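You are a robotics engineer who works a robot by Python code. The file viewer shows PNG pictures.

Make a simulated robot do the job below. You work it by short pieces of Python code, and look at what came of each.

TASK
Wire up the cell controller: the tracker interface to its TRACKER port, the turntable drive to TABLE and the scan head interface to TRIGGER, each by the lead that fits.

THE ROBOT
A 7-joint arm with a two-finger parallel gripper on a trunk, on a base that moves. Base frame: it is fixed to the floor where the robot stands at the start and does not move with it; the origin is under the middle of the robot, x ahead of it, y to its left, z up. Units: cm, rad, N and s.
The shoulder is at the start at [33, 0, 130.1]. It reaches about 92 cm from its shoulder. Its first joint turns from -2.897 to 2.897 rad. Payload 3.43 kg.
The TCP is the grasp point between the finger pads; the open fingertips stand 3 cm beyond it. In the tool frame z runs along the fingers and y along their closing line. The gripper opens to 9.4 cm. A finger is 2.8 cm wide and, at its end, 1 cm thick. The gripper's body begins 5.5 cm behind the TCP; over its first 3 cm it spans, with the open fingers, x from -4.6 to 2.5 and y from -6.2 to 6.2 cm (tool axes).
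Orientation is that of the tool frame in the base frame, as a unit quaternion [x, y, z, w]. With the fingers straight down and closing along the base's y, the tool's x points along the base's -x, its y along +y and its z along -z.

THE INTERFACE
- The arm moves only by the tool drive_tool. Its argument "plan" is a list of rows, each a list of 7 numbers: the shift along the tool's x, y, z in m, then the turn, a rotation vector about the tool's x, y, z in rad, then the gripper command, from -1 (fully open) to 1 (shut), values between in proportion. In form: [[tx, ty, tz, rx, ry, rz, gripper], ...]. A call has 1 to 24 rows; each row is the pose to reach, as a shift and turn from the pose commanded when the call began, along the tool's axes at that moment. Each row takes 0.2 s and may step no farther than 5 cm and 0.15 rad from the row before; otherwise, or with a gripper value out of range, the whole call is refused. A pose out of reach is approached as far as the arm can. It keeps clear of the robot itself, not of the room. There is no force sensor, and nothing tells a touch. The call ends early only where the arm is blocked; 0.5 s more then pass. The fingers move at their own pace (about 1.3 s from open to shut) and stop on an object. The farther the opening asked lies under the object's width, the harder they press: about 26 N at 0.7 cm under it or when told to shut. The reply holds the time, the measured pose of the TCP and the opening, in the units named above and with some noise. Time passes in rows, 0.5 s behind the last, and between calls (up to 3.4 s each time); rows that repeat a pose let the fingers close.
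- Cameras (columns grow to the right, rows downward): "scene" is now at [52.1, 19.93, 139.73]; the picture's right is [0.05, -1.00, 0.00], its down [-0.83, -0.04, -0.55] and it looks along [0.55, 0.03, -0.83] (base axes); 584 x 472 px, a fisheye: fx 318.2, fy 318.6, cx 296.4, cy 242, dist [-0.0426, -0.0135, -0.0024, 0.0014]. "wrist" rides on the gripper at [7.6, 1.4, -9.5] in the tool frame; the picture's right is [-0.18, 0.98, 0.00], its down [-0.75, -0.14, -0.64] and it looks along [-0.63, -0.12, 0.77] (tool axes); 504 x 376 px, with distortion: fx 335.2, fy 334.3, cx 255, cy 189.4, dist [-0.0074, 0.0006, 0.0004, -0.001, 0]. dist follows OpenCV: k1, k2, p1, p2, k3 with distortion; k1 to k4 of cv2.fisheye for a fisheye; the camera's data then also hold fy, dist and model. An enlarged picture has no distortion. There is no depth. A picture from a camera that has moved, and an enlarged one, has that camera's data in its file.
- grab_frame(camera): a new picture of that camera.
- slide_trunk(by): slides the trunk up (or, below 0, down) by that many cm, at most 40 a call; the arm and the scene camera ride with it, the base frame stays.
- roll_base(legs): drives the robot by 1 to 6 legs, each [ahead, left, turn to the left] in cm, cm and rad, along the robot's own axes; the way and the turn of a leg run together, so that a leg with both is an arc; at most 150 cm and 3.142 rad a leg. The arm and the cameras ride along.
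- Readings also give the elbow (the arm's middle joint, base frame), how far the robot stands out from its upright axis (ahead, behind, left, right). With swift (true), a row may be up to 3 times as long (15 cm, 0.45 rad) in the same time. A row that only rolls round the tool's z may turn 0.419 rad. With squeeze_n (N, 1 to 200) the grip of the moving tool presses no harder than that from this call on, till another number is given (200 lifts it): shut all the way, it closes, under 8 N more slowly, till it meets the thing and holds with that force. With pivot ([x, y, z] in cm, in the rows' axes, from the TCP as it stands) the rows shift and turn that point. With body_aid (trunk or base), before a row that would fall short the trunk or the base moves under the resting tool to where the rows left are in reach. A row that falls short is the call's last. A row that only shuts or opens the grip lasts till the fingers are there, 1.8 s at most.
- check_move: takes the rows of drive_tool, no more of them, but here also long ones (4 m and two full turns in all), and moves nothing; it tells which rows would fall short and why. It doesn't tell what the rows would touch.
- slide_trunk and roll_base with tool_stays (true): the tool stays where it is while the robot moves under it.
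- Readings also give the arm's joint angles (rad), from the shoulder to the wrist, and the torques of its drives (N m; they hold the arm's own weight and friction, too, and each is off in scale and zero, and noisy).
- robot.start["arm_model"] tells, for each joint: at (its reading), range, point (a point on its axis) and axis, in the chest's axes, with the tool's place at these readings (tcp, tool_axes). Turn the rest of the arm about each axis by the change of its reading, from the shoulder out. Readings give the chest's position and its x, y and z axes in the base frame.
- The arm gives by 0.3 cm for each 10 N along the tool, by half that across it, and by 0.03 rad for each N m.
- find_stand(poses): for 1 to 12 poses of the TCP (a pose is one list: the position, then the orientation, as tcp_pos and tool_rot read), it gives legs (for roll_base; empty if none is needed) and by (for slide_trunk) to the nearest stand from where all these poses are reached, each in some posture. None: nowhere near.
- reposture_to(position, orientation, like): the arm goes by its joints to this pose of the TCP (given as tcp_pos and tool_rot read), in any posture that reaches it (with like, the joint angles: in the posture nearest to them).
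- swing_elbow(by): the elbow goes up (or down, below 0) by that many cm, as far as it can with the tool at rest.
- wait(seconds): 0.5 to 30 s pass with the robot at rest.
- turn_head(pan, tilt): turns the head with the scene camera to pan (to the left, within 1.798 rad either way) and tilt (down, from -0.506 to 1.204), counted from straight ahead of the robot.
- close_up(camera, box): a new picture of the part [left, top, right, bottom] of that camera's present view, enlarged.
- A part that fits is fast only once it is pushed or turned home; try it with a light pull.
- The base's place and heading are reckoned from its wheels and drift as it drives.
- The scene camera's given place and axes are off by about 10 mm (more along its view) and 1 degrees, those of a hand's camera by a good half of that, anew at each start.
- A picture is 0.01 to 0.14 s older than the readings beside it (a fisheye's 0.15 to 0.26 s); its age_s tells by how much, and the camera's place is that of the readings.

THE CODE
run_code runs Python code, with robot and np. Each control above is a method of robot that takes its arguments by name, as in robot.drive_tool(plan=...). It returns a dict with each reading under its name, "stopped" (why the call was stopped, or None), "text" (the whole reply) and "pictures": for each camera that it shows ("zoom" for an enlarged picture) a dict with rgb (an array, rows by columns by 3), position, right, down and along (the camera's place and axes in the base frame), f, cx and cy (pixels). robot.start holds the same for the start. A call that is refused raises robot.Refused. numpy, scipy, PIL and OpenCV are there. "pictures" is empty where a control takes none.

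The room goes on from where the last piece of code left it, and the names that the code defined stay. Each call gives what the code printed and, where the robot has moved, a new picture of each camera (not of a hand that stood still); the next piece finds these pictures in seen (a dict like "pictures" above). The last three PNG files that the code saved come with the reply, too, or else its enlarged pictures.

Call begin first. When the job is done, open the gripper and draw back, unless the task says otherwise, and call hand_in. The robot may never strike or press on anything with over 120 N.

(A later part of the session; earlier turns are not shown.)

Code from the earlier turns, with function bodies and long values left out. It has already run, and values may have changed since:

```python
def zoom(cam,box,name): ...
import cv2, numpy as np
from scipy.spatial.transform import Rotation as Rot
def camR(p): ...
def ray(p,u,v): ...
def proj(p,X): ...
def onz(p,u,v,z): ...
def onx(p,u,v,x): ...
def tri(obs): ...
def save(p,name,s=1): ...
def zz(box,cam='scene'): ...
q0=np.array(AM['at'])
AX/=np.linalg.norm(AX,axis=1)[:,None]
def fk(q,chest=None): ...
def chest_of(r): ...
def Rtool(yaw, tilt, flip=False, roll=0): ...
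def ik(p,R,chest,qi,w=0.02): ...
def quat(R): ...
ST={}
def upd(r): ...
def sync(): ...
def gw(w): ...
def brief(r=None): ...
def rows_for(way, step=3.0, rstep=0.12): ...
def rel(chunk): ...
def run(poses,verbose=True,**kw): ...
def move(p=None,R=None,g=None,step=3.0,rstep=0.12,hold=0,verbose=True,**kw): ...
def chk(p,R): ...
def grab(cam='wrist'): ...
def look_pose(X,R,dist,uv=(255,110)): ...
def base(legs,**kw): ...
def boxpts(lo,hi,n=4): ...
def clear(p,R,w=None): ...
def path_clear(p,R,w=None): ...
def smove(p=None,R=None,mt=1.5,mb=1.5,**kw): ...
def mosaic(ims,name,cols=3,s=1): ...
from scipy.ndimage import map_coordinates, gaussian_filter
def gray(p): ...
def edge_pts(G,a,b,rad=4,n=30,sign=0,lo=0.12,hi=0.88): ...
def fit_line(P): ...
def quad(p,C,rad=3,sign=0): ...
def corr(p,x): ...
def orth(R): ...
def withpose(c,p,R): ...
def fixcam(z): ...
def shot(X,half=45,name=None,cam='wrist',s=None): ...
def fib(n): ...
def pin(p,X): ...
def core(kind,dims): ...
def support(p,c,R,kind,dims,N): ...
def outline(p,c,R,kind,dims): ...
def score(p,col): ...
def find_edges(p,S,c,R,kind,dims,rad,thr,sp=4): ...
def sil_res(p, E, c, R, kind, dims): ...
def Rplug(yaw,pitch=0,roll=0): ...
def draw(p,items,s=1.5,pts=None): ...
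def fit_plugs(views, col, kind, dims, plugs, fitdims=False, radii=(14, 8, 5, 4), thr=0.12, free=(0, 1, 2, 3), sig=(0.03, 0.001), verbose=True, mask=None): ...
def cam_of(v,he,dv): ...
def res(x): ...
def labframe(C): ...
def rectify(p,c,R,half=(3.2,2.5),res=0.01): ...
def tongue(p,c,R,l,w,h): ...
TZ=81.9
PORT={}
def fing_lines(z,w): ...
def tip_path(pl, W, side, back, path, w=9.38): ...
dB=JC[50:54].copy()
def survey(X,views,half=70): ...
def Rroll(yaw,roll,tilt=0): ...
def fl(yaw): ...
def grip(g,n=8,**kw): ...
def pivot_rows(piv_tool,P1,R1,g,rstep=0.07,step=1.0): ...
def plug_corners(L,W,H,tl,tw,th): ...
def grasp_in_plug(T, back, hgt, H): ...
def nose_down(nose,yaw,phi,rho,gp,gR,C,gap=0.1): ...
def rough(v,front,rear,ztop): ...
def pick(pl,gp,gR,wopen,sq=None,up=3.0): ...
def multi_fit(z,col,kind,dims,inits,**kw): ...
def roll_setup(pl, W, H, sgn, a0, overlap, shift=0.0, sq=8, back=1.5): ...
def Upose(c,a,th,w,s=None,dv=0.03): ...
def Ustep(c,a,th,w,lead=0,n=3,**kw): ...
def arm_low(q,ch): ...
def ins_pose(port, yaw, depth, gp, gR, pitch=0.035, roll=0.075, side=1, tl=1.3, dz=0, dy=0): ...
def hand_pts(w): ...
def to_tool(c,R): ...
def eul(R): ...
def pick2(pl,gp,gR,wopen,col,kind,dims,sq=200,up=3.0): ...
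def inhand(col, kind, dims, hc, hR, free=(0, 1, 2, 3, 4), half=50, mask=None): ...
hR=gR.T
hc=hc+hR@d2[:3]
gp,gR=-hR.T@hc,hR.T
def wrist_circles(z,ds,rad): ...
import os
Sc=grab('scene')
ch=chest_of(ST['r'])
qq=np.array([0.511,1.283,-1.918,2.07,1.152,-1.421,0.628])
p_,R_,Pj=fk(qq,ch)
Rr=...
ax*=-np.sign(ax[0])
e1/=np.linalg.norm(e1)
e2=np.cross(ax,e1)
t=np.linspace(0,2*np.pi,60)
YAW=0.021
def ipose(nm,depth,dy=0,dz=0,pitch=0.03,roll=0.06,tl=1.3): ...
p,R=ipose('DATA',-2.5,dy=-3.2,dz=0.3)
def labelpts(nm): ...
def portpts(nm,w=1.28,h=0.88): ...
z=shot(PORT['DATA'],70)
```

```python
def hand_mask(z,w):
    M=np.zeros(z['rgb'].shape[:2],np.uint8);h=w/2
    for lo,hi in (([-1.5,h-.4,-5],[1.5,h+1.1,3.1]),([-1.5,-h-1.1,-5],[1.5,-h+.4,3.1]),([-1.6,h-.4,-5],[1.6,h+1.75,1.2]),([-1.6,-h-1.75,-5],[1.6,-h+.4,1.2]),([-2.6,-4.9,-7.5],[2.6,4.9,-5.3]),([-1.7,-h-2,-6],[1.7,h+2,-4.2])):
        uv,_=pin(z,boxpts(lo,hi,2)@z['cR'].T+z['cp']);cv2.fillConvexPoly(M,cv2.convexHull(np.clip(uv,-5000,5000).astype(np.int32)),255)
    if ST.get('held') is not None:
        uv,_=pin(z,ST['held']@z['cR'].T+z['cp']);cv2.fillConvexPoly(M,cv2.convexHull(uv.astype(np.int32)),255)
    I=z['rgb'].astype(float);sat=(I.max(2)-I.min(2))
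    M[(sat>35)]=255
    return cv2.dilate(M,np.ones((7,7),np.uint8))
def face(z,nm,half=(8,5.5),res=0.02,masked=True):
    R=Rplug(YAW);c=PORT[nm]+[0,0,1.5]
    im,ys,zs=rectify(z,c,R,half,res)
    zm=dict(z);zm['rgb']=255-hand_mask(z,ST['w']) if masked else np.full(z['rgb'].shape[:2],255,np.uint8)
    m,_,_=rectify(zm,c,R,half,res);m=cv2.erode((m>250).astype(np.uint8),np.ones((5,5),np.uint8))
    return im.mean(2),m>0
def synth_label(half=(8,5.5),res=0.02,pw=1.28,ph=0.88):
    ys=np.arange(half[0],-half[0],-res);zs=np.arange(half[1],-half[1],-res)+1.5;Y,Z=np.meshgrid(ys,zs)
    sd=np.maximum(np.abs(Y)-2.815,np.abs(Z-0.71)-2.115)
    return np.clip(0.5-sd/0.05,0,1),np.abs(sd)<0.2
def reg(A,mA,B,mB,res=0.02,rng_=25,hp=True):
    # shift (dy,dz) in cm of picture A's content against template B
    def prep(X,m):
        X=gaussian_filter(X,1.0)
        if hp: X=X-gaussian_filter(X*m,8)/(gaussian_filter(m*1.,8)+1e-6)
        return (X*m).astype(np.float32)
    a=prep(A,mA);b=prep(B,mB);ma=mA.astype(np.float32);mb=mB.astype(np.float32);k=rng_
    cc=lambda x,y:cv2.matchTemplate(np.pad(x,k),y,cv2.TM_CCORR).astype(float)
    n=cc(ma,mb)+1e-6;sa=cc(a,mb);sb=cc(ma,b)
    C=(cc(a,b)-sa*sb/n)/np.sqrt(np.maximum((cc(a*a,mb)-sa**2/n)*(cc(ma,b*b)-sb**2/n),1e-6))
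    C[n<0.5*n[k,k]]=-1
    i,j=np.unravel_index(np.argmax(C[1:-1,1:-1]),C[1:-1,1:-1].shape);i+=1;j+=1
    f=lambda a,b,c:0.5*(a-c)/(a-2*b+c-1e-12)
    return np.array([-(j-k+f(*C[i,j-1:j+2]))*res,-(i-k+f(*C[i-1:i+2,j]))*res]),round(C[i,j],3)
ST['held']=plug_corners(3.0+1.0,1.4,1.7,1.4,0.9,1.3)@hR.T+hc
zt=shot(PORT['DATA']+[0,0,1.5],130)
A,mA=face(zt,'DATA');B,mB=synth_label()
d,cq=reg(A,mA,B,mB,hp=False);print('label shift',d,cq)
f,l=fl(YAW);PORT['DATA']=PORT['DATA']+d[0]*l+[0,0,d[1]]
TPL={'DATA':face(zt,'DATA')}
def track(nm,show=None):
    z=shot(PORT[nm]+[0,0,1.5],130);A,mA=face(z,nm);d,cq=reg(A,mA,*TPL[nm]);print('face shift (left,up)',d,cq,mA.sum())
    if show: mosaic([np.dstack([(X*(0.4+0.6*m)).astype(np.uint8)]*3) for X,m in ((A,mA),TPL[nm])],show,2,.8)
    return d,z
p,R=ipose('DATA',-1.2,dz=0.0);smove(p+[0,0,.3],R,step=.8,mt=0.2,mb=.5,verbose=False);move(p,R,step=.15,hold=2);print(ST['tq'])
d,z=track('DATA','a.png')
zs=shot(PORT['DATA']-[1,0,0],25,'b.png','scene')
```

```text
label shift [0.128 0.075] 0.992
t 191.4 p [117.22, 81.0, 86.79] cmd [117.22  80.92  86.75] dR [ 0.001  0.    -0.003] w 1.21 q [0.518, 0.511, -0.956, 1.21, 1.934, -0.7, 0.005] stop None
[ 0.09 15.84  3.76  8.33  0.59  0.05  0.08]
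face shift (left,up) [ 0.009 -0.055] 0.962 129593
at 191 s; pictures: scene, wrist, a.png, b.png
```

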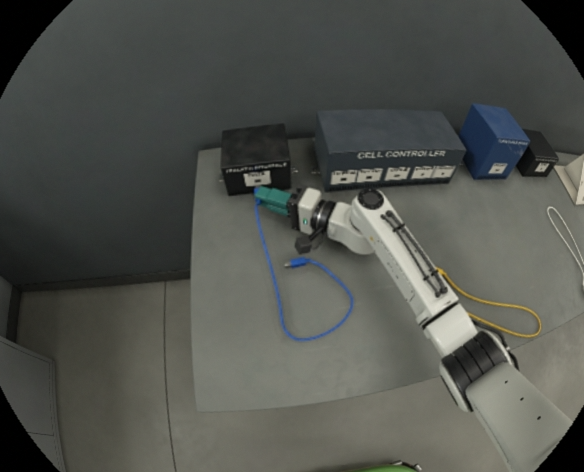

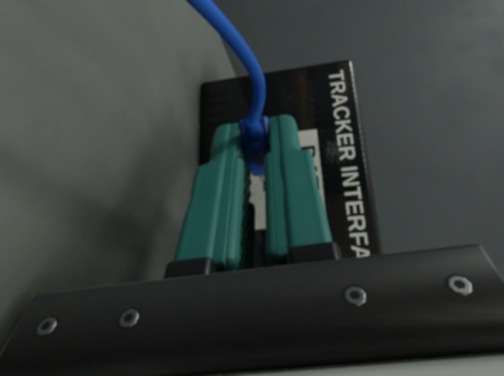

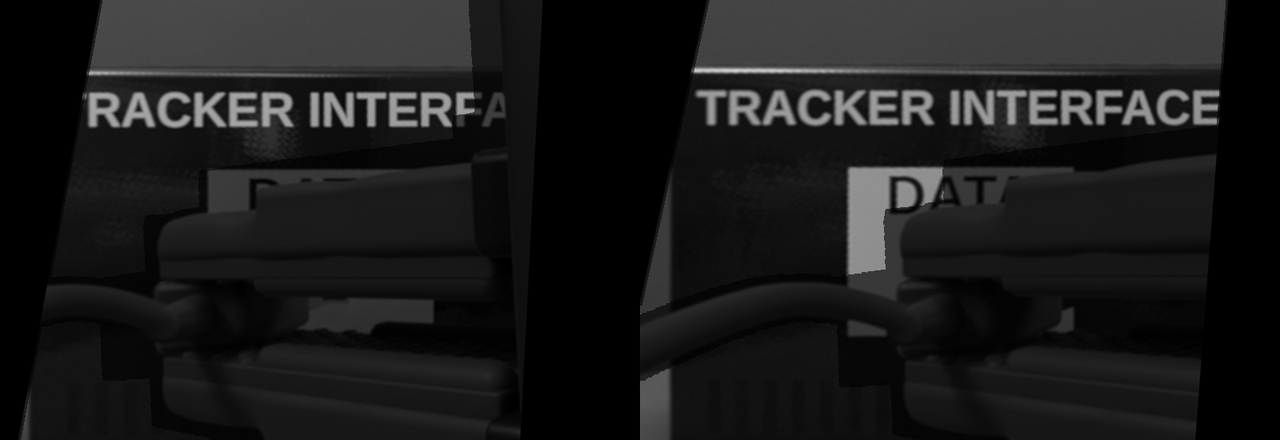

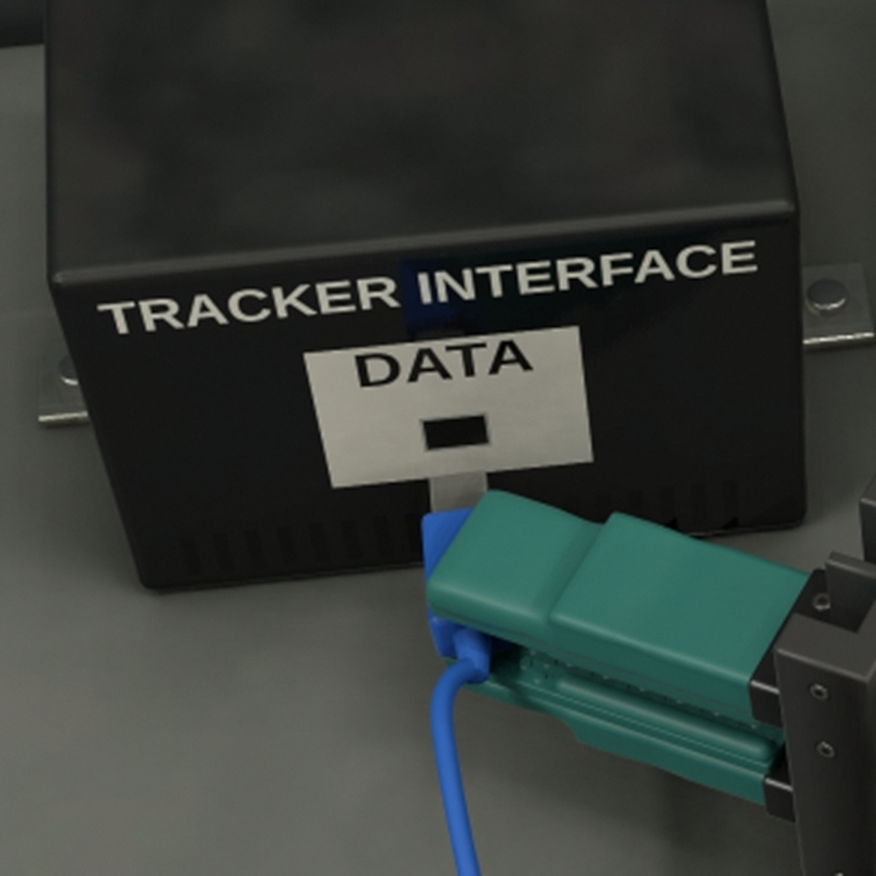

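```python
off=np.array([0.0,-0.04])
p,R=ipose('DATA',-0.2,dy=off[0],dz=off[1]);move(p,R,step=.25,hold=2);print(ST['tq'])
d,z=track('DATA')
zs=shot(PORT['DATA']-[0.5,0,0],25,None,'scene')
save(zs['rgb'][200:400,200:400],'a.png',4)
z=shot(PORT['DATA'],40);save(draw(z,[pin(z,portpts('DATA')+[0,d[0],d[1]])[0]],1.5),'b.png')
```

```text
t 193.0 p [118.12, 81.01, 86.72] cmd [118.22  80.95  86.71] dR [ 0.001  0.    -0.003] w 1.21 q [0.473, 0.539, -0.918, 1.152, 1.967, -0.712, -0.028] stop None
[ 0.4  16.72  3.56  8.32  0.63  0.05  0.08]
face shift (left,up) [ 0.03  -0.052] 0.96 136476
at 193 s; pictures: scene, wrist, a.png, b.png
```

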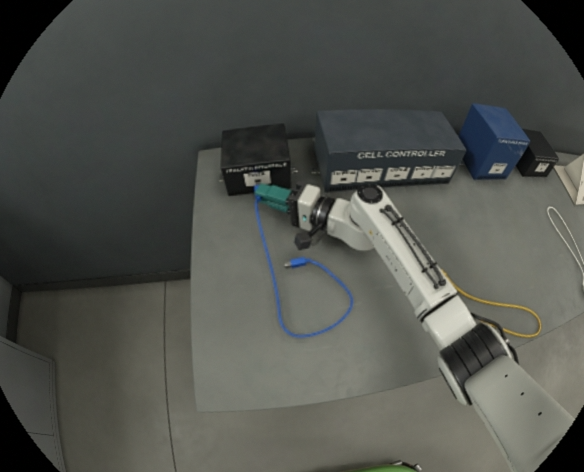

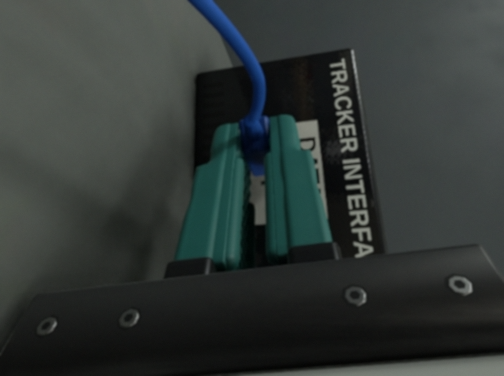

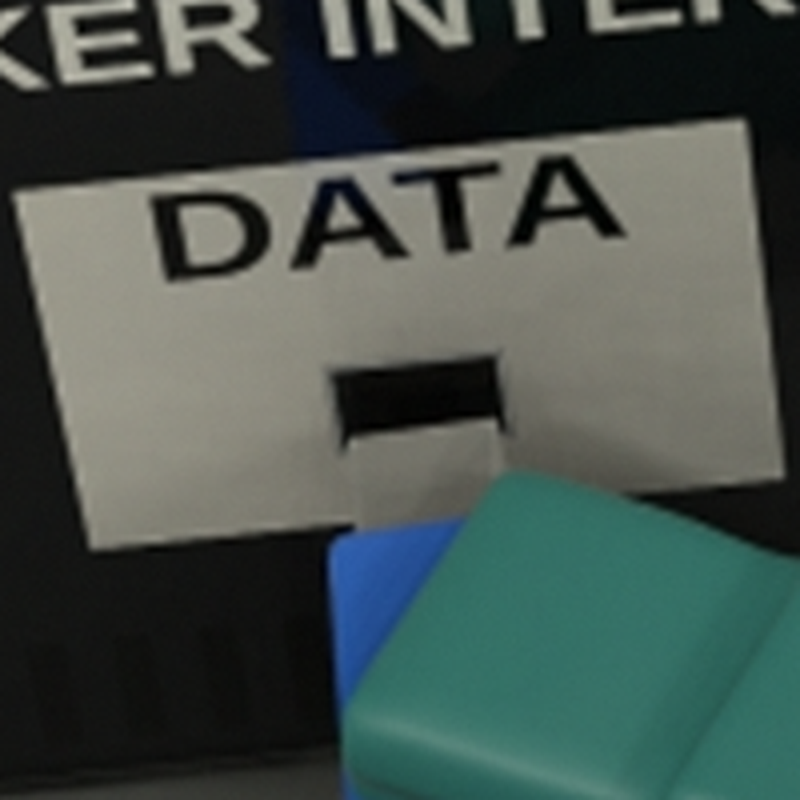

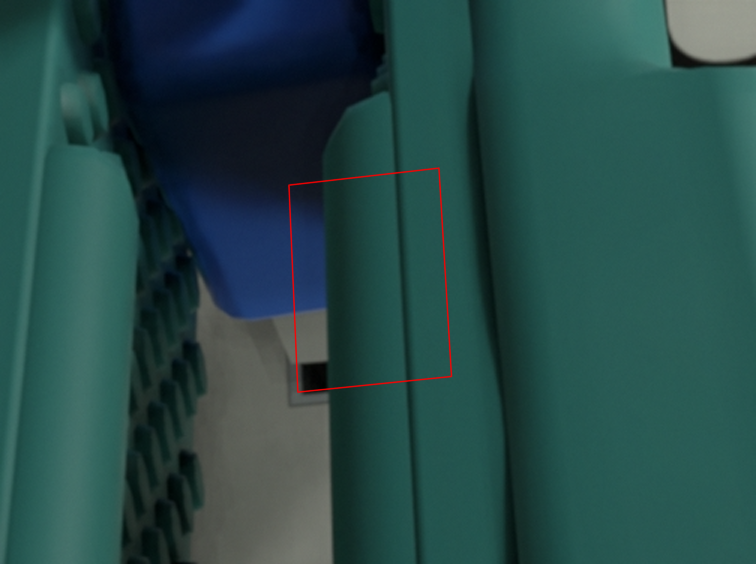

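```python
def jac(q,pt=None):
    ch=chest_of(ST['r']);p0,_,_=fk(q,ch);J=np.zeros((3,7))
    for i in range(7):
        d=np.zeros(7);d[i]=1e-4;J[:,i]=(fk(q+d,ch)[0]-p0)/1e-4/100
    return J
def force(tq0):
    J=jac(ST['q']);w=np.array([1,.7,1,1,2.5,2.5,3]);return np.linalg.lstsq(J.T*w[:,None],(ST['tq']-tq0)*w,rcond=None)[0]
def push(fn,depths,tq0,fmax=18,nm=None,step=.1):
    for dep in depths:
        p,R=fn(dep);move(p,R,step=step,hold=1,verbose=False);F=force(tq0)
        print(round(dep,2),'F',F.round(1),'lag',(ST['p']-ST['cp']).round(2),'dR',Rot.from_matrix(ST['R']@ST['cR'].T).as_rotvec().round(3),'w',ST['w'])
        if nm: track(nm)
        if np.linalg.norm(F)>fmax or ST['r']['stopped']: break
def scz(X,name=None,k=100,s=4):
    zs=shot(X,25,None,'scene');c=292;im=cv2.resize(zs['rgb'][c-k:c+k,c-k:c+k],None,fx=s,fy=s,interpolation=cv2.INTER_CUBIC)
    if name: save(im,name)
    return im
tq0=ST['tq'].copy();off=np.array([0.015,-0.045])
fn=lambda dep:ipose('DATA',dep,dy=off[0],dz=off[1])
push(fn,[0.1,0.4,0.7,1.0],tq0,nm='DATA')
scz(PORT['DATA']-[0.5,0,0],'a.png');
```

```text
0.1 F [0.  0.7 0.4] lag [-0.11 -0.05 -0.05] dR [ 0.001  0.    -0.003] w 1.21
face shift (left,up) [ 0.049 -0.03 ] 0.959 138233
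0.4 F [ 2.1  0.2 -2.7] lag [-0.1  -0.09  0.1 ] dR [ 0.005 -0.002 -0.001] w 1.21
face shift (left,up) [ 0.012 -0.109] 0.916 139836
0.7 F [ 6.3  1.6 -3.1] lag [-0.26  0.07  0.01] dR [ 0.005 -0.002  0.004] w 1.21
face shift (left,up) [-0.101 -0.128] 0.803 141594
1.0 F [ 7.5  0.9 -2.5] lag [-0.26 -0.01  0.15] dR [ 0.002 -0.001  0.004] w 1.21
face shift (left,up) [-0.121 -0.133] 0.772 143286
at 197 s; pictures: scene, wrist, a.png
```

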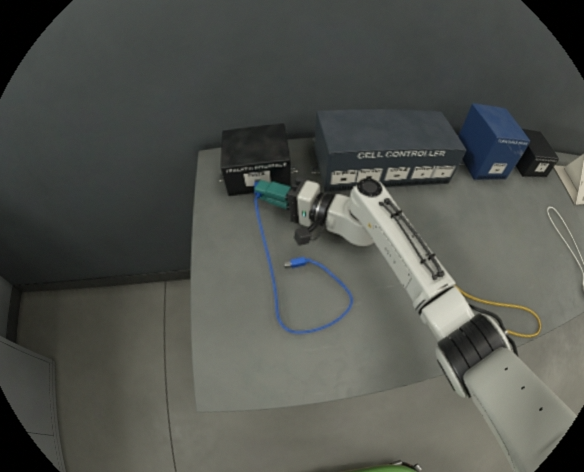

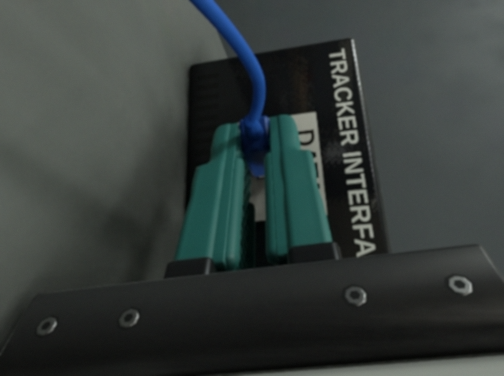

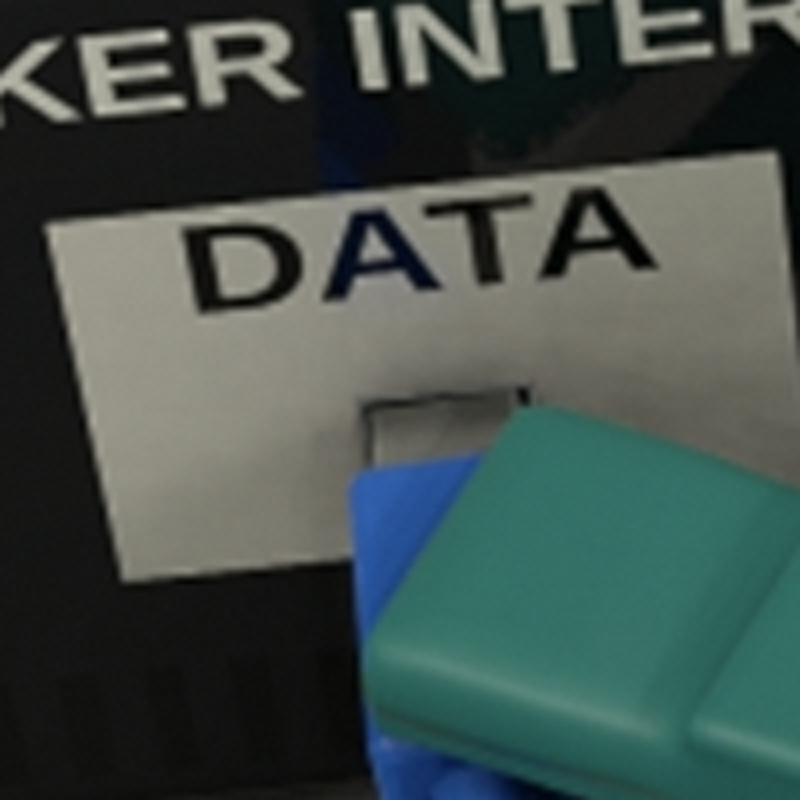

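```python
off=np.array([0.015,0.01])
push(fn,[1.2,1.4,1.6,1.8],tq0,nm='DATA',fmax=20)
scz(PORT['DATA']-[0.5,0,0],'a.png');
d2,im2,_=inhand('blue','box',dB,hc,hR,free=(0,1,2));save(im2,'b.png')
```

```text
1.2 F [ 9.4  1.5 -2.8] lag [-0.33 -0.03  0.04] dR [ 0.007 -0.001  0.006] w 1.21
face shift (left,up) [-0.174 -0.093] 0.651 143572
1.4 F [10.9  1.  -2.8] lag [-0.37 -0.05  0.  ] dR [0.007 0.001 0.007] w 1.21
face shift (left,up) [-0.213 -0.102] 0.552 144073
1.6 F [14.8  4.5 -3.9] lag [-0.44 -0.05 -0.12] dR [ 0.009 -0.001  0.009] w 1.21
face shift (left,up) [-0.227 -0.099] 0.519 145364
1.8 F [13.8  3.8 -3.1] lag [-0.55 -0.    0.  ] dR [ 0.006 -0.002  0.007] w 1.21
face shift (left,up) [-0.255 -0.099] 0.496 146177
plugs [[-0.006  0.004 -0.006  0.     0.     0.   ]] dims [3.018 1.325 1.606 0.225] med 0.42 n 85 view shifts [[0.0, 0.0, 0.0]]
at 200 s; pictures: scene, wrist, a.png, b.png
```

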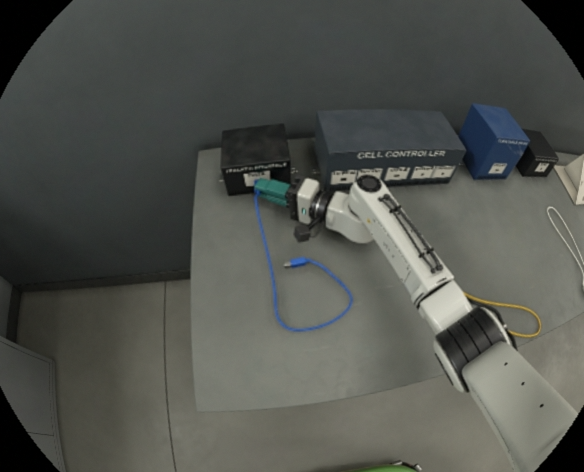

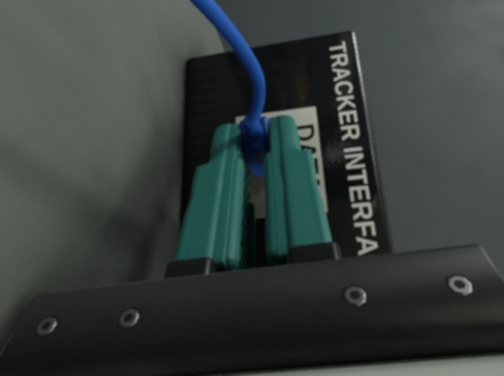

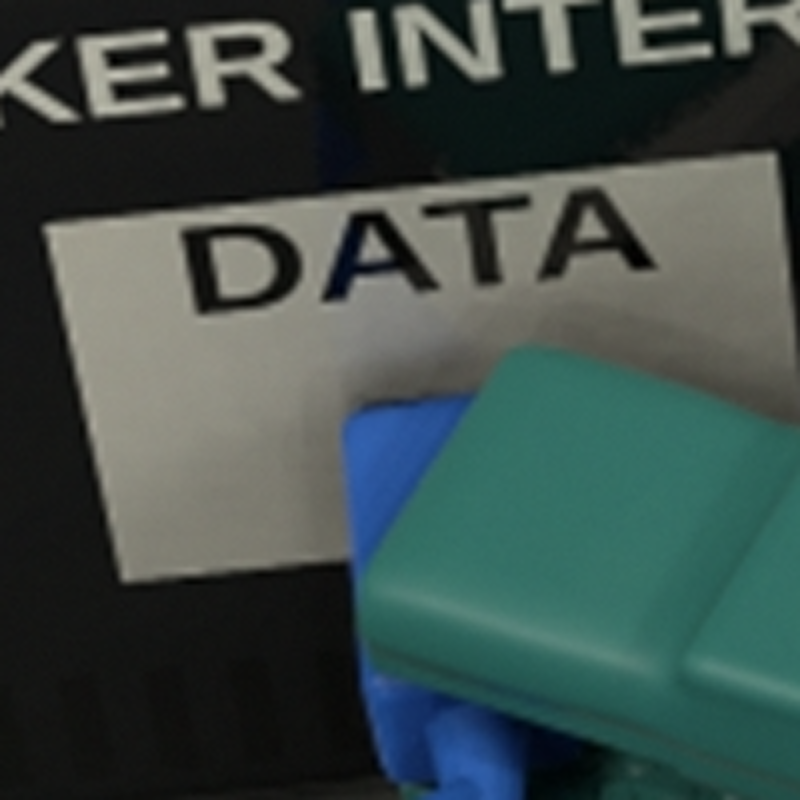

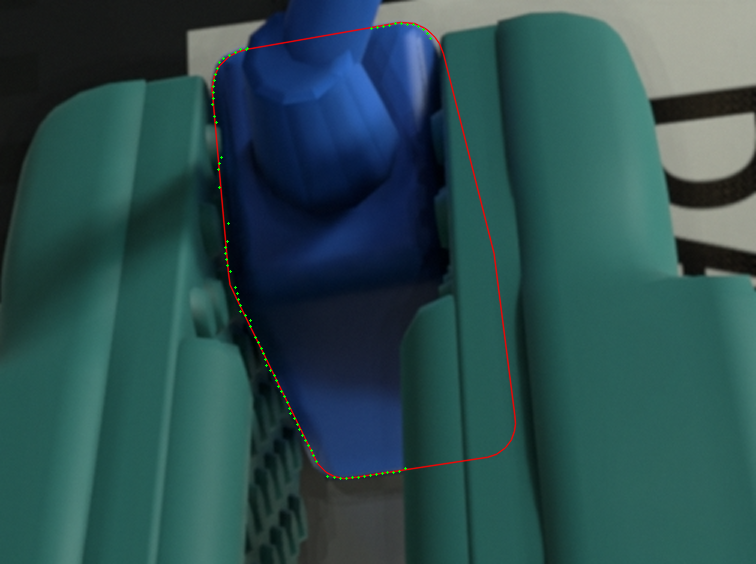

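```python
def track(nm,show=None,tl=1.3,dxs=np.arange(-0.9,0.31,0.1)):
    z=shot(PORT[nm]+[0,0,1.5],130);f,l=fl(YAW);rs=[]
    for dx in dxs:
        zq=dict(z);zq['position']=z['position']+dx*f;zq['cp']=z['cp']+dx*f
        A,mA=face(zq,nm);d,cq=reg(A,mA,*TPL[nm]);rs.append((cq,dx,*d))
    rs=np.array(rs);i=int(np.clip(rs[:,0].argmax(),1,len(rs)-2));a,b,c_=rs[i-1:i+2,0];t=np.clip(0.5*(a-c_)/(a-2*b+c_-1e-9),-1,1)
    dx=rs[i,1]+t*(dxs[1]-dxs[0]);d=np.array([np.interp(dx,rs[:,1],rs[:,k]) for k in (2,3)])
    tip=ST['cp']+ST['cR']@(hc+hR@[tl,0,0])+dx*f-d[0]*l-[0,0,d[1]]-PORT[nm]
    print('   tip depth %.2f left %.2f up %.2f | dx %.2f shift'%(tip@f,tip@l,tip[2],dx),d,'corr',rs[i,0])
    return d,z
track('DATA')
push(fn,[2.0,2.2],tq0,nm='DATA',fmax=26)
scz(PORT['DATA']-[0.5,0,0],'a.png');
```

```text
tip depth 1.20 left -0.03 up 0.02 | dx -0.60 shift [ 0.047 -0.014] corr 0.951
2.0 F [15.6  2.8 -3.3] lag [-0.57 -0.03 -0.07] dR [ 0.006 -0.003  0.011] w 1.21
   tip depth 1.27 left -0.04 up 0.02 | dx -0.73 shift [ 0.06  -0.006] corr 0.943
2.2 F [21.3  3.7 -4.1] lag [-0.74 -0.04 -0.09] dR [ 0.006 -0.005  0.016] w 1.21
   tip depth 1.30 left -0.03 up 0.01 | dx -0.90 shift [ 0.049 -0.001] corr 0.886
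at 202 s; pictures: scene, wrist, a.png
```

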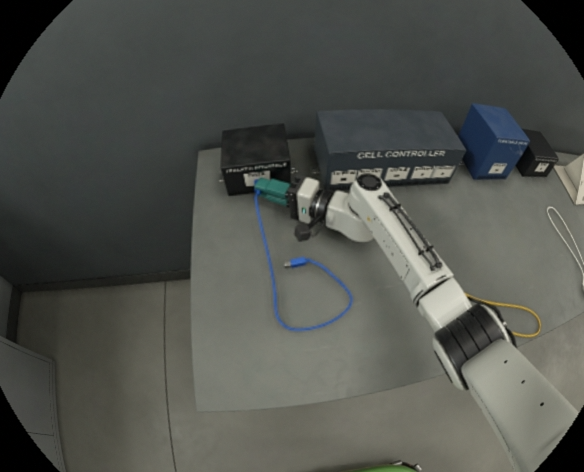

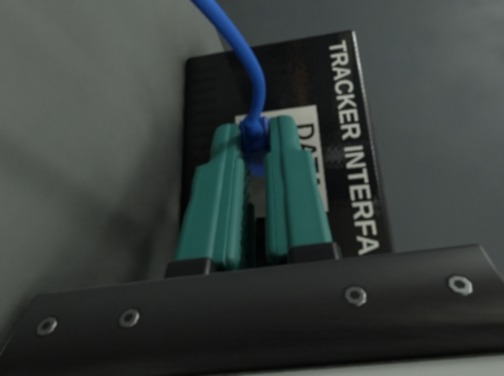

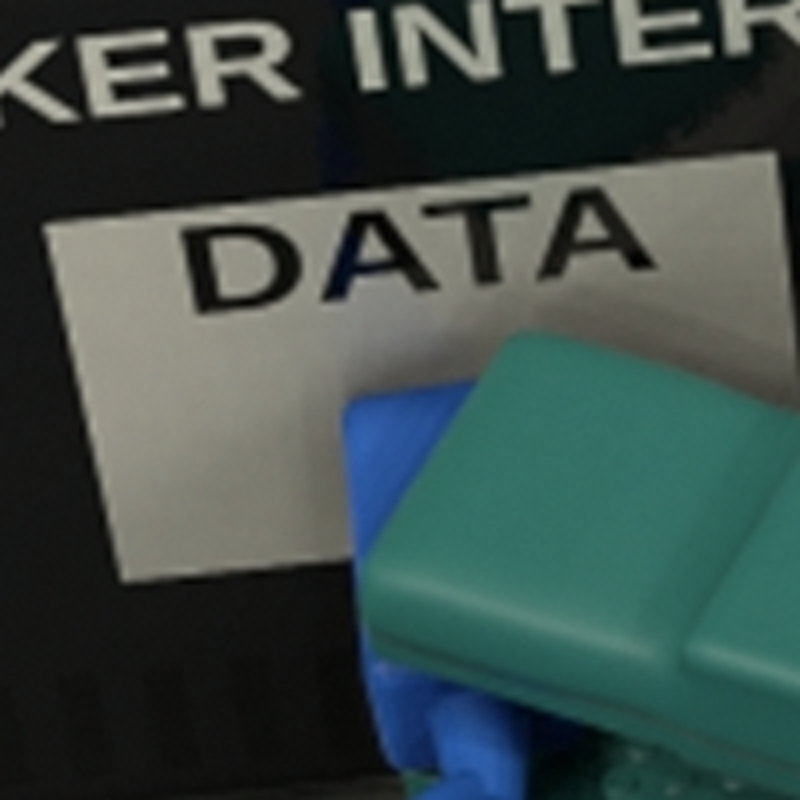

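```python
def track2(nm,**kw): return track(nm,dxs=np.arange(-1.4,0.61,0.1),**kw)
ims=[]
push(fn,[2.35],tq0,fmax=30);track2('DATA');ims.append(scz(PORT['DATA']-[0.5,0,0],k=60))
push(fn,[1.35],tq0,fmax=30,step=.2);track2('DATA');ims.append(scz(PORT['DATA']-[0.5,0,0],k=60))
push(fn,[1.1],tq0,fmax=30);track2('DATA');ims.append(scz(PORT['DATA']-[0.5,0,0],k=60))
mosaic(ims,'a.png',3)
```

```text
2.35 F [26.8  5.5 -5.9] lag [-0.98 -0.01 -0.08] dR [ 0.007 -0.006  0.021] w 1.22
   tip depth 1.22 left -0.06 up -0.01 | dx -1.13 shift [0.079 0.019] corr 0.909
1.35 F [-2.4 -1.6  1.7] lag [-0.01  0.05 -0.05] dR [ 0.001  0.002 -0.002] w 1.21
   tip depth 1.39 left 0.03 up 0.01 | dx 0.04 shift [-0.016 -0.004] corr 0.967
1.1 F [-8.5 -2.6  1.6] lag [ 0.2   0.07 -0.05] dR [ 0.002 -0.001 -0.007] w 1.21
   tip depth 1.42 left 0.05 up 0.02 | dx 0.32 shift [-0.033 -0.013] corr 0.96
at 205 s; pictures: scene, wrist, a.png
```

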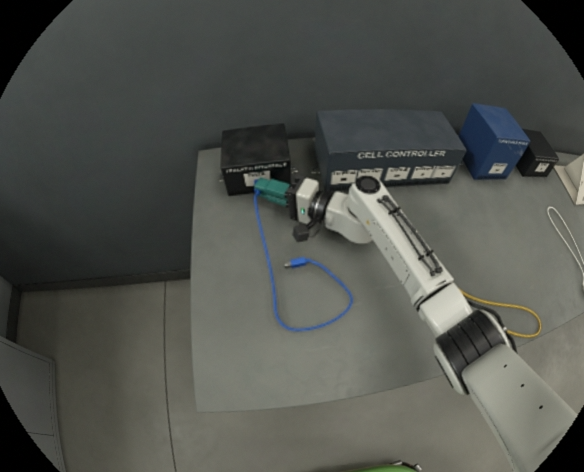

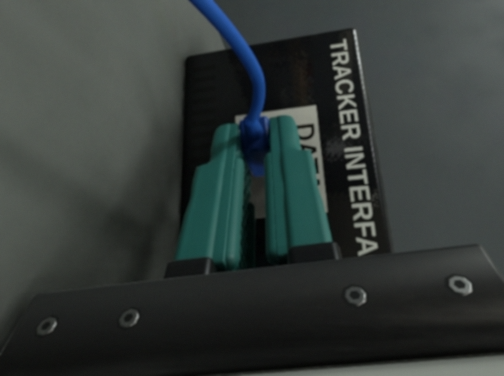

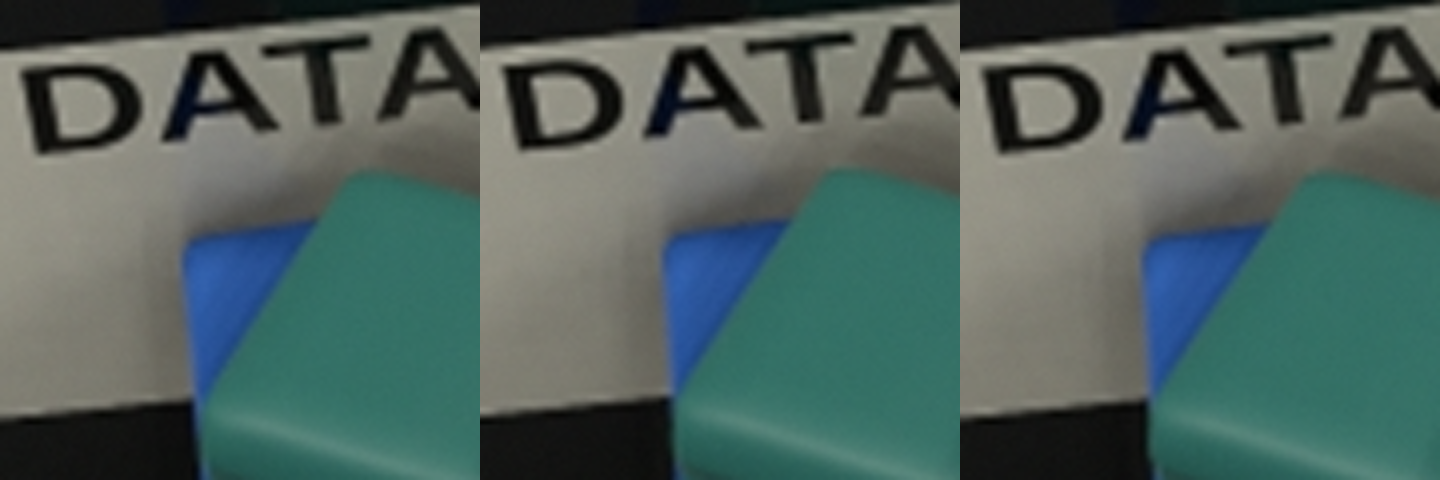

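```python
push(fn,[2.0,1.45],tq0,fmax=30,step=.2)
grip(gw(2.4),6);ST['held']=None
im1=scz(PORT['DATA']-[0.5,0,0],k=100)
f,l=fl(YAW)
move(ST['cp']-1.5*l-0.5*f,step=.4,verbose=False)
move(ST['cp']-2.5*l-1.5*f+[0,0,.3],step=.8,hold=1)
im2=scz(PORT['DATA']-[0.5,0,0],k=100)
mosaic([im1,im2],'a.png',2,.9)
z=shot(PORT['DATA']-[1.5,0,0],60,'b.png')
```

```text
2.0 F [14.3  1.6 -2.9] lag [-0.55 -0.01 -0.04] dR [ 0.005 -0.003  0.012] w 1.21
1.45 F [ 1.9  0.1 -0.7] lag [-0.02  0.05 -0.02] dR [ 0.002 -0.001  0.001] w 1.21
t 208.5 p [119.88, 81.03, 86.76] cmd [119.87  81.    86.76] dR [ 0.002 -0.001  0.001] w 2.38 q [0.386, 0.586, -0.829, 1.037, 2.012, -0.747, -0.089] stop None
t 211.0 p [117.83, 76.91, 87.17] cmd [117.96  76.95  87.06] dR [ 0.004 -0.    -0.   ] w 2.38 q [0.569, 0.532, -0.93, 1.178, 1.951, -0.787, -0.014] stop None
at 211 s; pictures: scene, wrist, a.png, b.png
```

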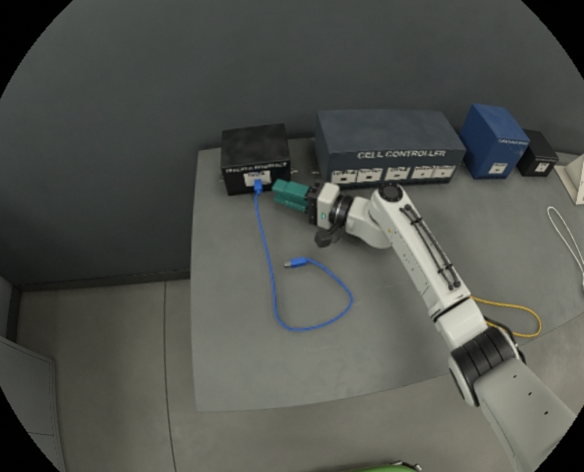

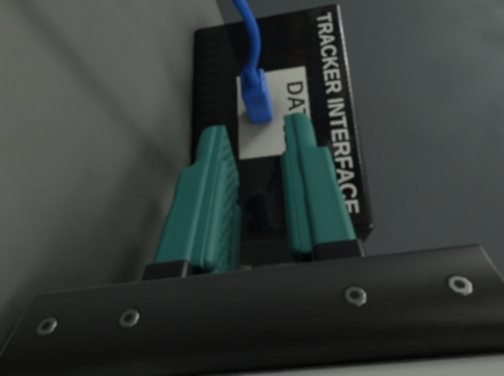

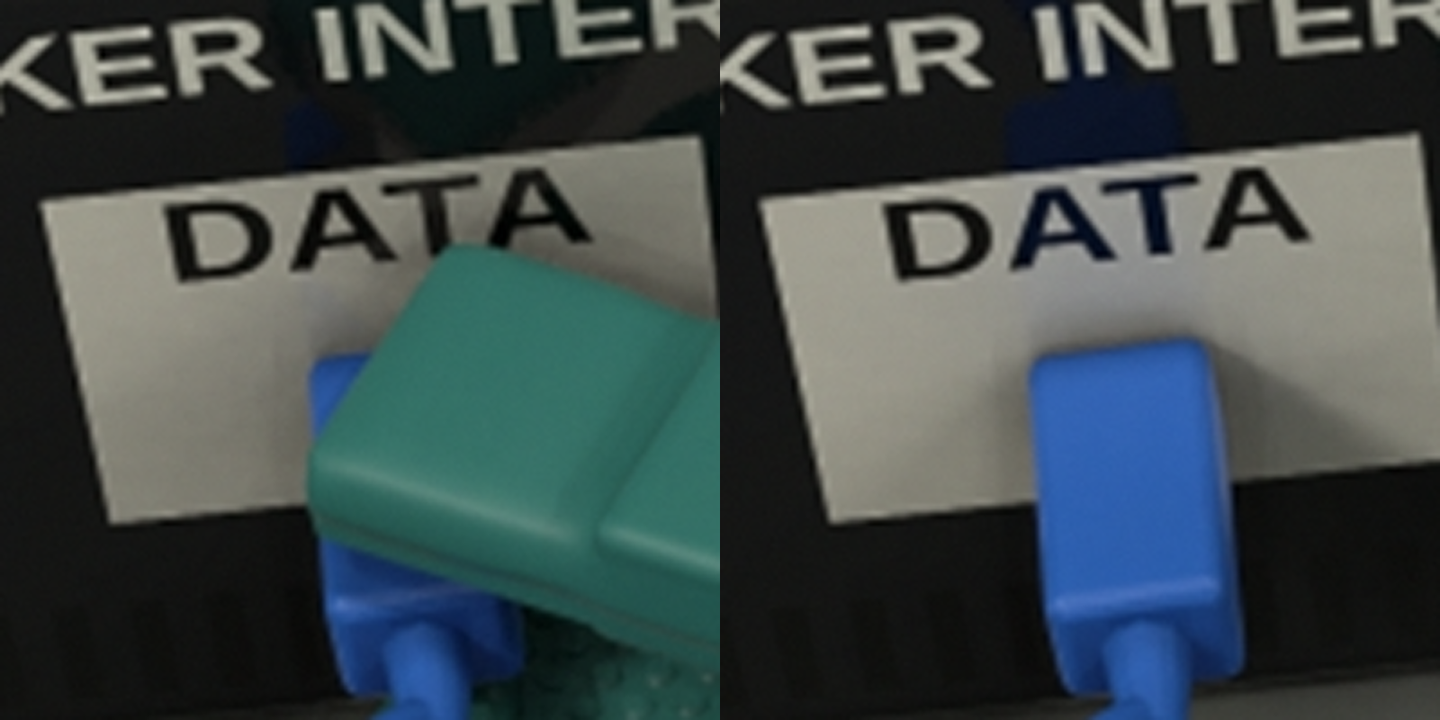

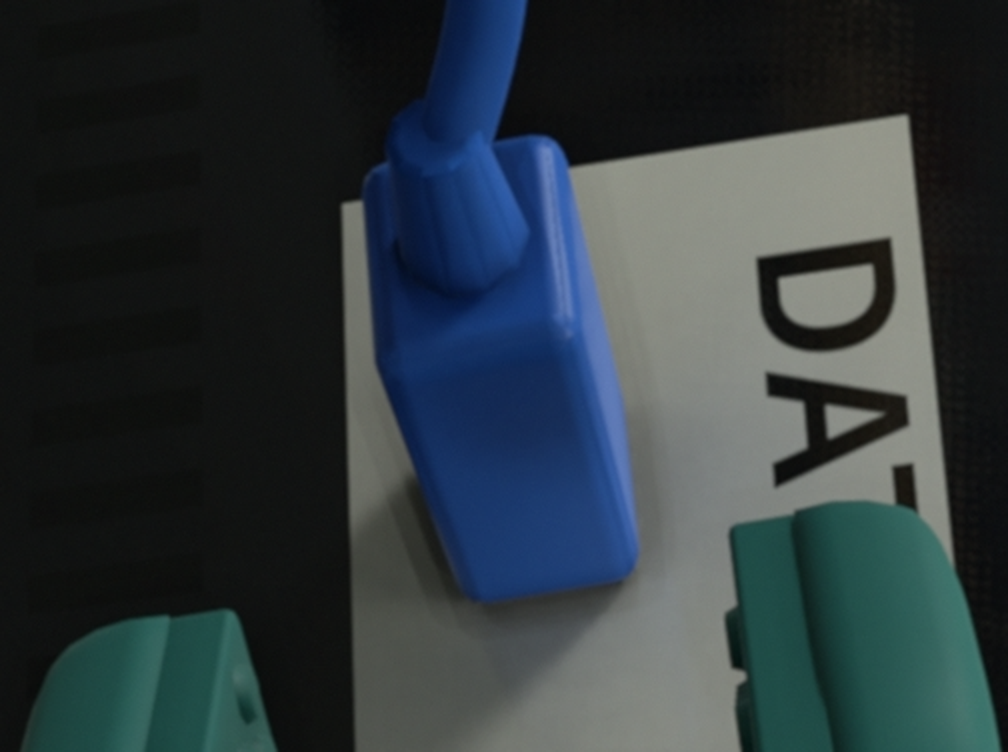

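```python
move(ST['cp']+[-2,0,8],step=1.5,verbose=False)
smove([104,75,95],Rtool(0.6,0.1),g=-1,rstep=0.1)
XB=np.array([101.8,74.5,82.7])
vs=survey(XB,[(0.9,0,19,(255,130)),(1.8,0,19,(255,130))],70)
mosaic(vs,'b.png',2,1.5)
```

```text
t 216.9 p [103.99, 74.87, 95.03] cmd [104.  75.  95.] dR [-0.003 -0.002  0.003] w 9.4 q [0.654, 1.107, -1.689, 1.995, 1.033, -1.587, 0.726] stop None
at 220 s; pictures: scene, wrist, b.png
```

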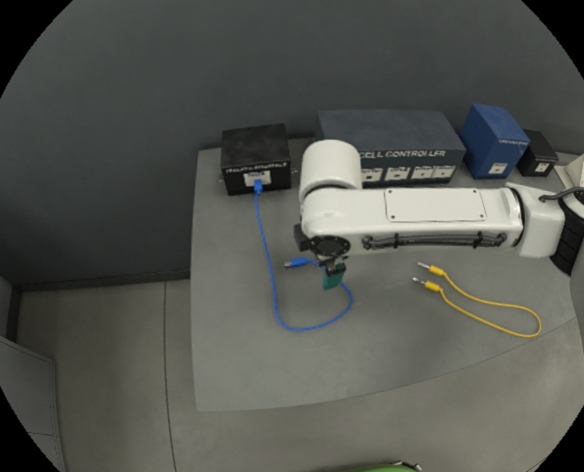

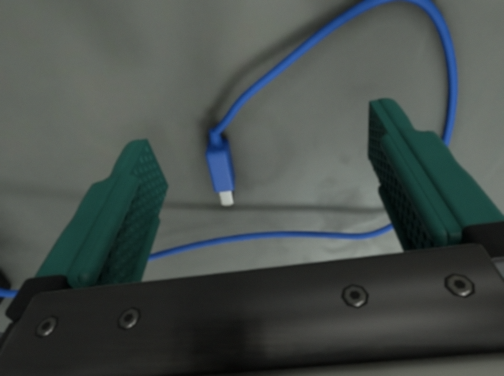

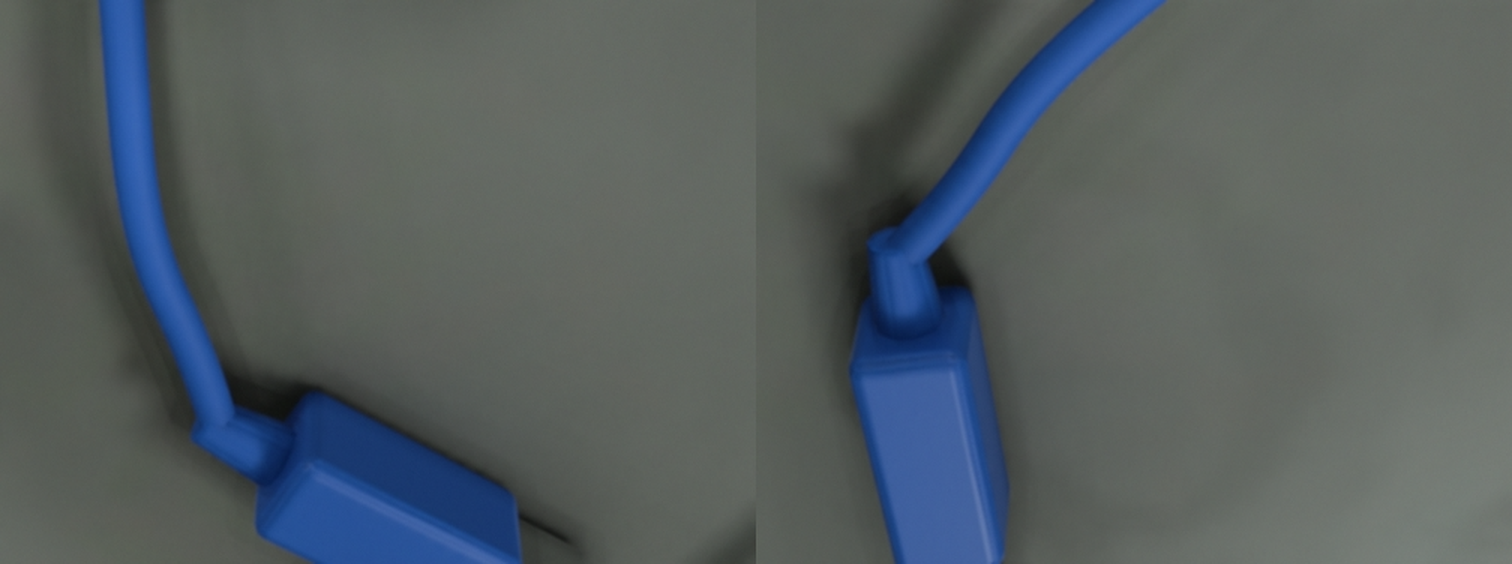

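```python
def wfull():
    p=grab();p['cp']=ST['cp'].copy();p['cR']=ST['cR'].copy();return fixcam(p)
W=wfull();a,ya=rough(W,(224,190),(218,151),TZ+1.58);print(a,ya)
XB=a-1.2*fl(ya)[0]-[0,0,.8]
vs=survey(XB,[(ya+0.1,0,19,(255,130)),(ya-0.7,0,19,(255,130))],60)
P,_,cs,ims=fit_plugs(vs,'blue','box',dB,[[a[0],a[1],82.7,ya,0,0]],radii=(20,14,8,5,4));mosaic(ims,'a.png',2)
gp,gR=grasp_in_plug(0.55,2.9,0.22,1.6)
Rp=Rplug(P[0,3]);pp=P[0,:3]+Rp@gp;print(clear(pp,Rp@gR,3),ik(pp,Rp@gR,chest_of(ST['r']),ST['q']));chk(pp,Rp@gR)
p,R=ipose('TRACKER',2.2);chk(p,R)
```

```text
[103.774  77.818  83.48 ] 1.665064511632481
plugs [[103.787  78.075  82.616   1.713   0.      0.   ]] dims [3.018 1.325 1.606 0.225] med 0.34 n 302 view shifts [[-0.0, -0.0, -0.01], [0.01, -0.0, 0.01]]
{'fing': (0.14, 13.59), 'body': (6.81, 11.46), 'wrist': (11.14, 10.25), 'cam': (5.59, 15.0)} (array([ 0.805,  0.96 , -1.735,  1.727,  1.341, -1.134, -0.837]), np.float64(3.5887932899145646e-05))
every row is in reach
every row is in reach
at 223 s; pictures: scene, wrist, a.png
```

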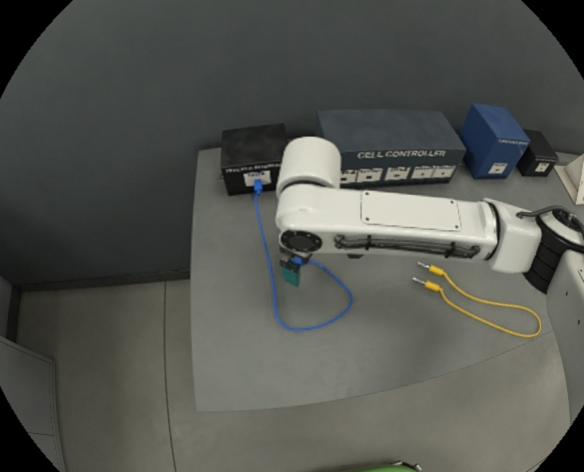

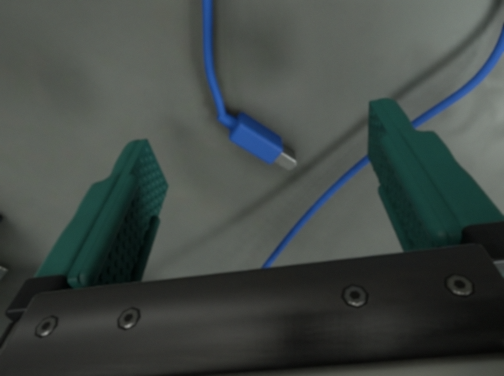

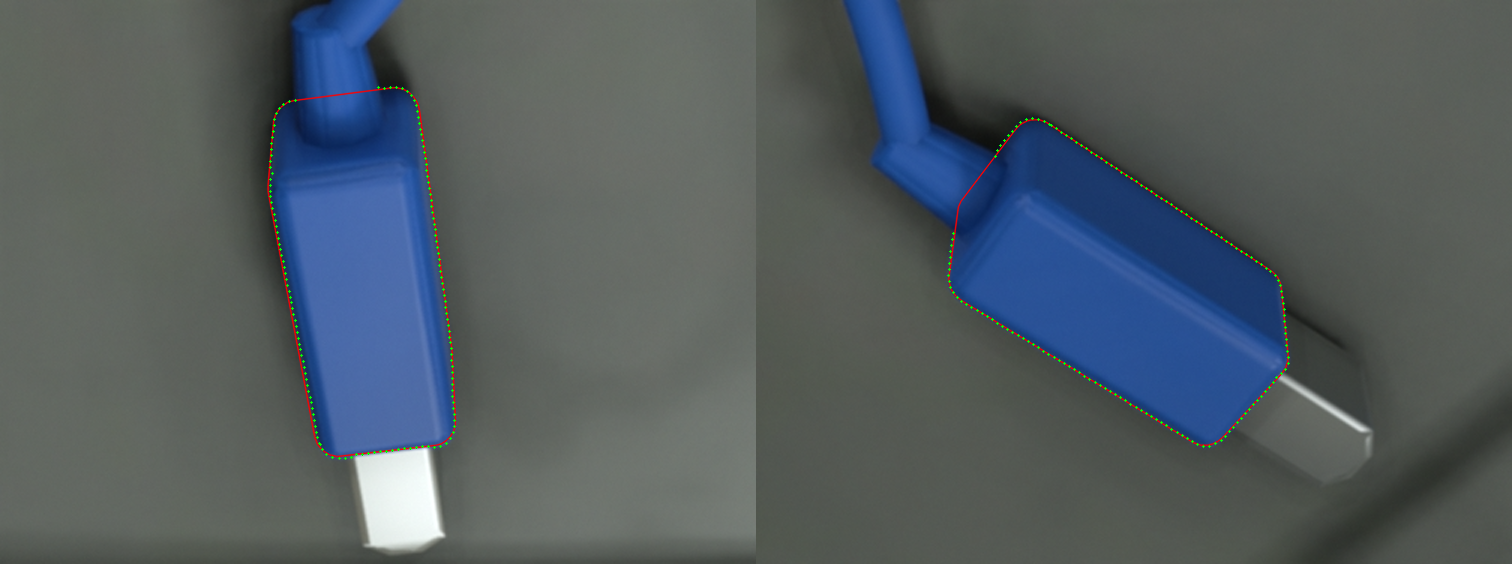

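```python
def take(pl,T,back,hgt,dims,col,kind,H,wopen=3.2,lift=6,corn=None):
    global gp,gR,hc,hR
    gp,gR=grasp_in_plug(T,back,hgt,H)
    z0,P0,im0=pick2(pl,gp,gR,wopen,col,kind,dims)
    hc,hR=to_tool(P0[:3],Rplug(P0[3]));print('in hand',hc,'nominal',-gR.T@gp)
    hc[1]=0;hR=gR.T
    grip(1,8,squeeze_n=200);print(ST['tq'])
    move(ST['cp']+[0,0,lift],step=1)
    d2,im2,_=inhand(col,kind,dims,hc,hR,free=(0,1,2))
    mosaic([im0,im2],'a.png',2)
    return d2
pl=P[0].copy();pl[2]=82.67
d2=take(pl,0.55,2.9,0.22,dB,'blue','box',1.6)
```

```text
t 227.1 p [104.14, 74.78, 85.37] cmd [104.25  74.83  85.38] dR [ 0.003 -0.002 -0.005] w 3.13 q [0.801, 1.033, -1.808, 1.737, 1.391, -1.044, -0.817] stop None
[ 0.14 15.84  8.68  4.69 -0.55  0.41  0.1 ]
plugs [[103.692  78.4    82.608   1.717   0.      0.   ]] dims [3.018 1.325 1.606 0.225] med 0.24 n 167 view shifts [[0.0, 0.0, 0.0]]
in hand [-1.629  0.047  4.249] nominal [-1.375  0.     4.021]
t 229.5 p [104.17, 74.78, 85.34] cmd [104.25  74.83  85.38] dR [ 0.004 -0.     0.006] w 1.19 q [0.798, 1.035, -1.805, 1.731, 1.398, -1.047, -0.827] stop None
[ 0.05 15.75  8.34  4.38 -0.5   0.4   0.01]
t 231.2 p [104.21, 74.8, 91.41] cmd [104.25  74.83  91.38] dR [ 0.004 -0.     0.006] w 1.19 q [0.819, 1.1, -1.737, 1.854, 1.433, -1.124, -0.737] stop None
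plugs [[ 0.561 -0.075 -0.178  0.     0.     0.   ]] dims [3.018 1.325 1.606 0.225] med 0.52 n 81 view shifts [[0.0, 0.0, 0.0]]
at 231 s; pictures: scene, wrist, a.png
```

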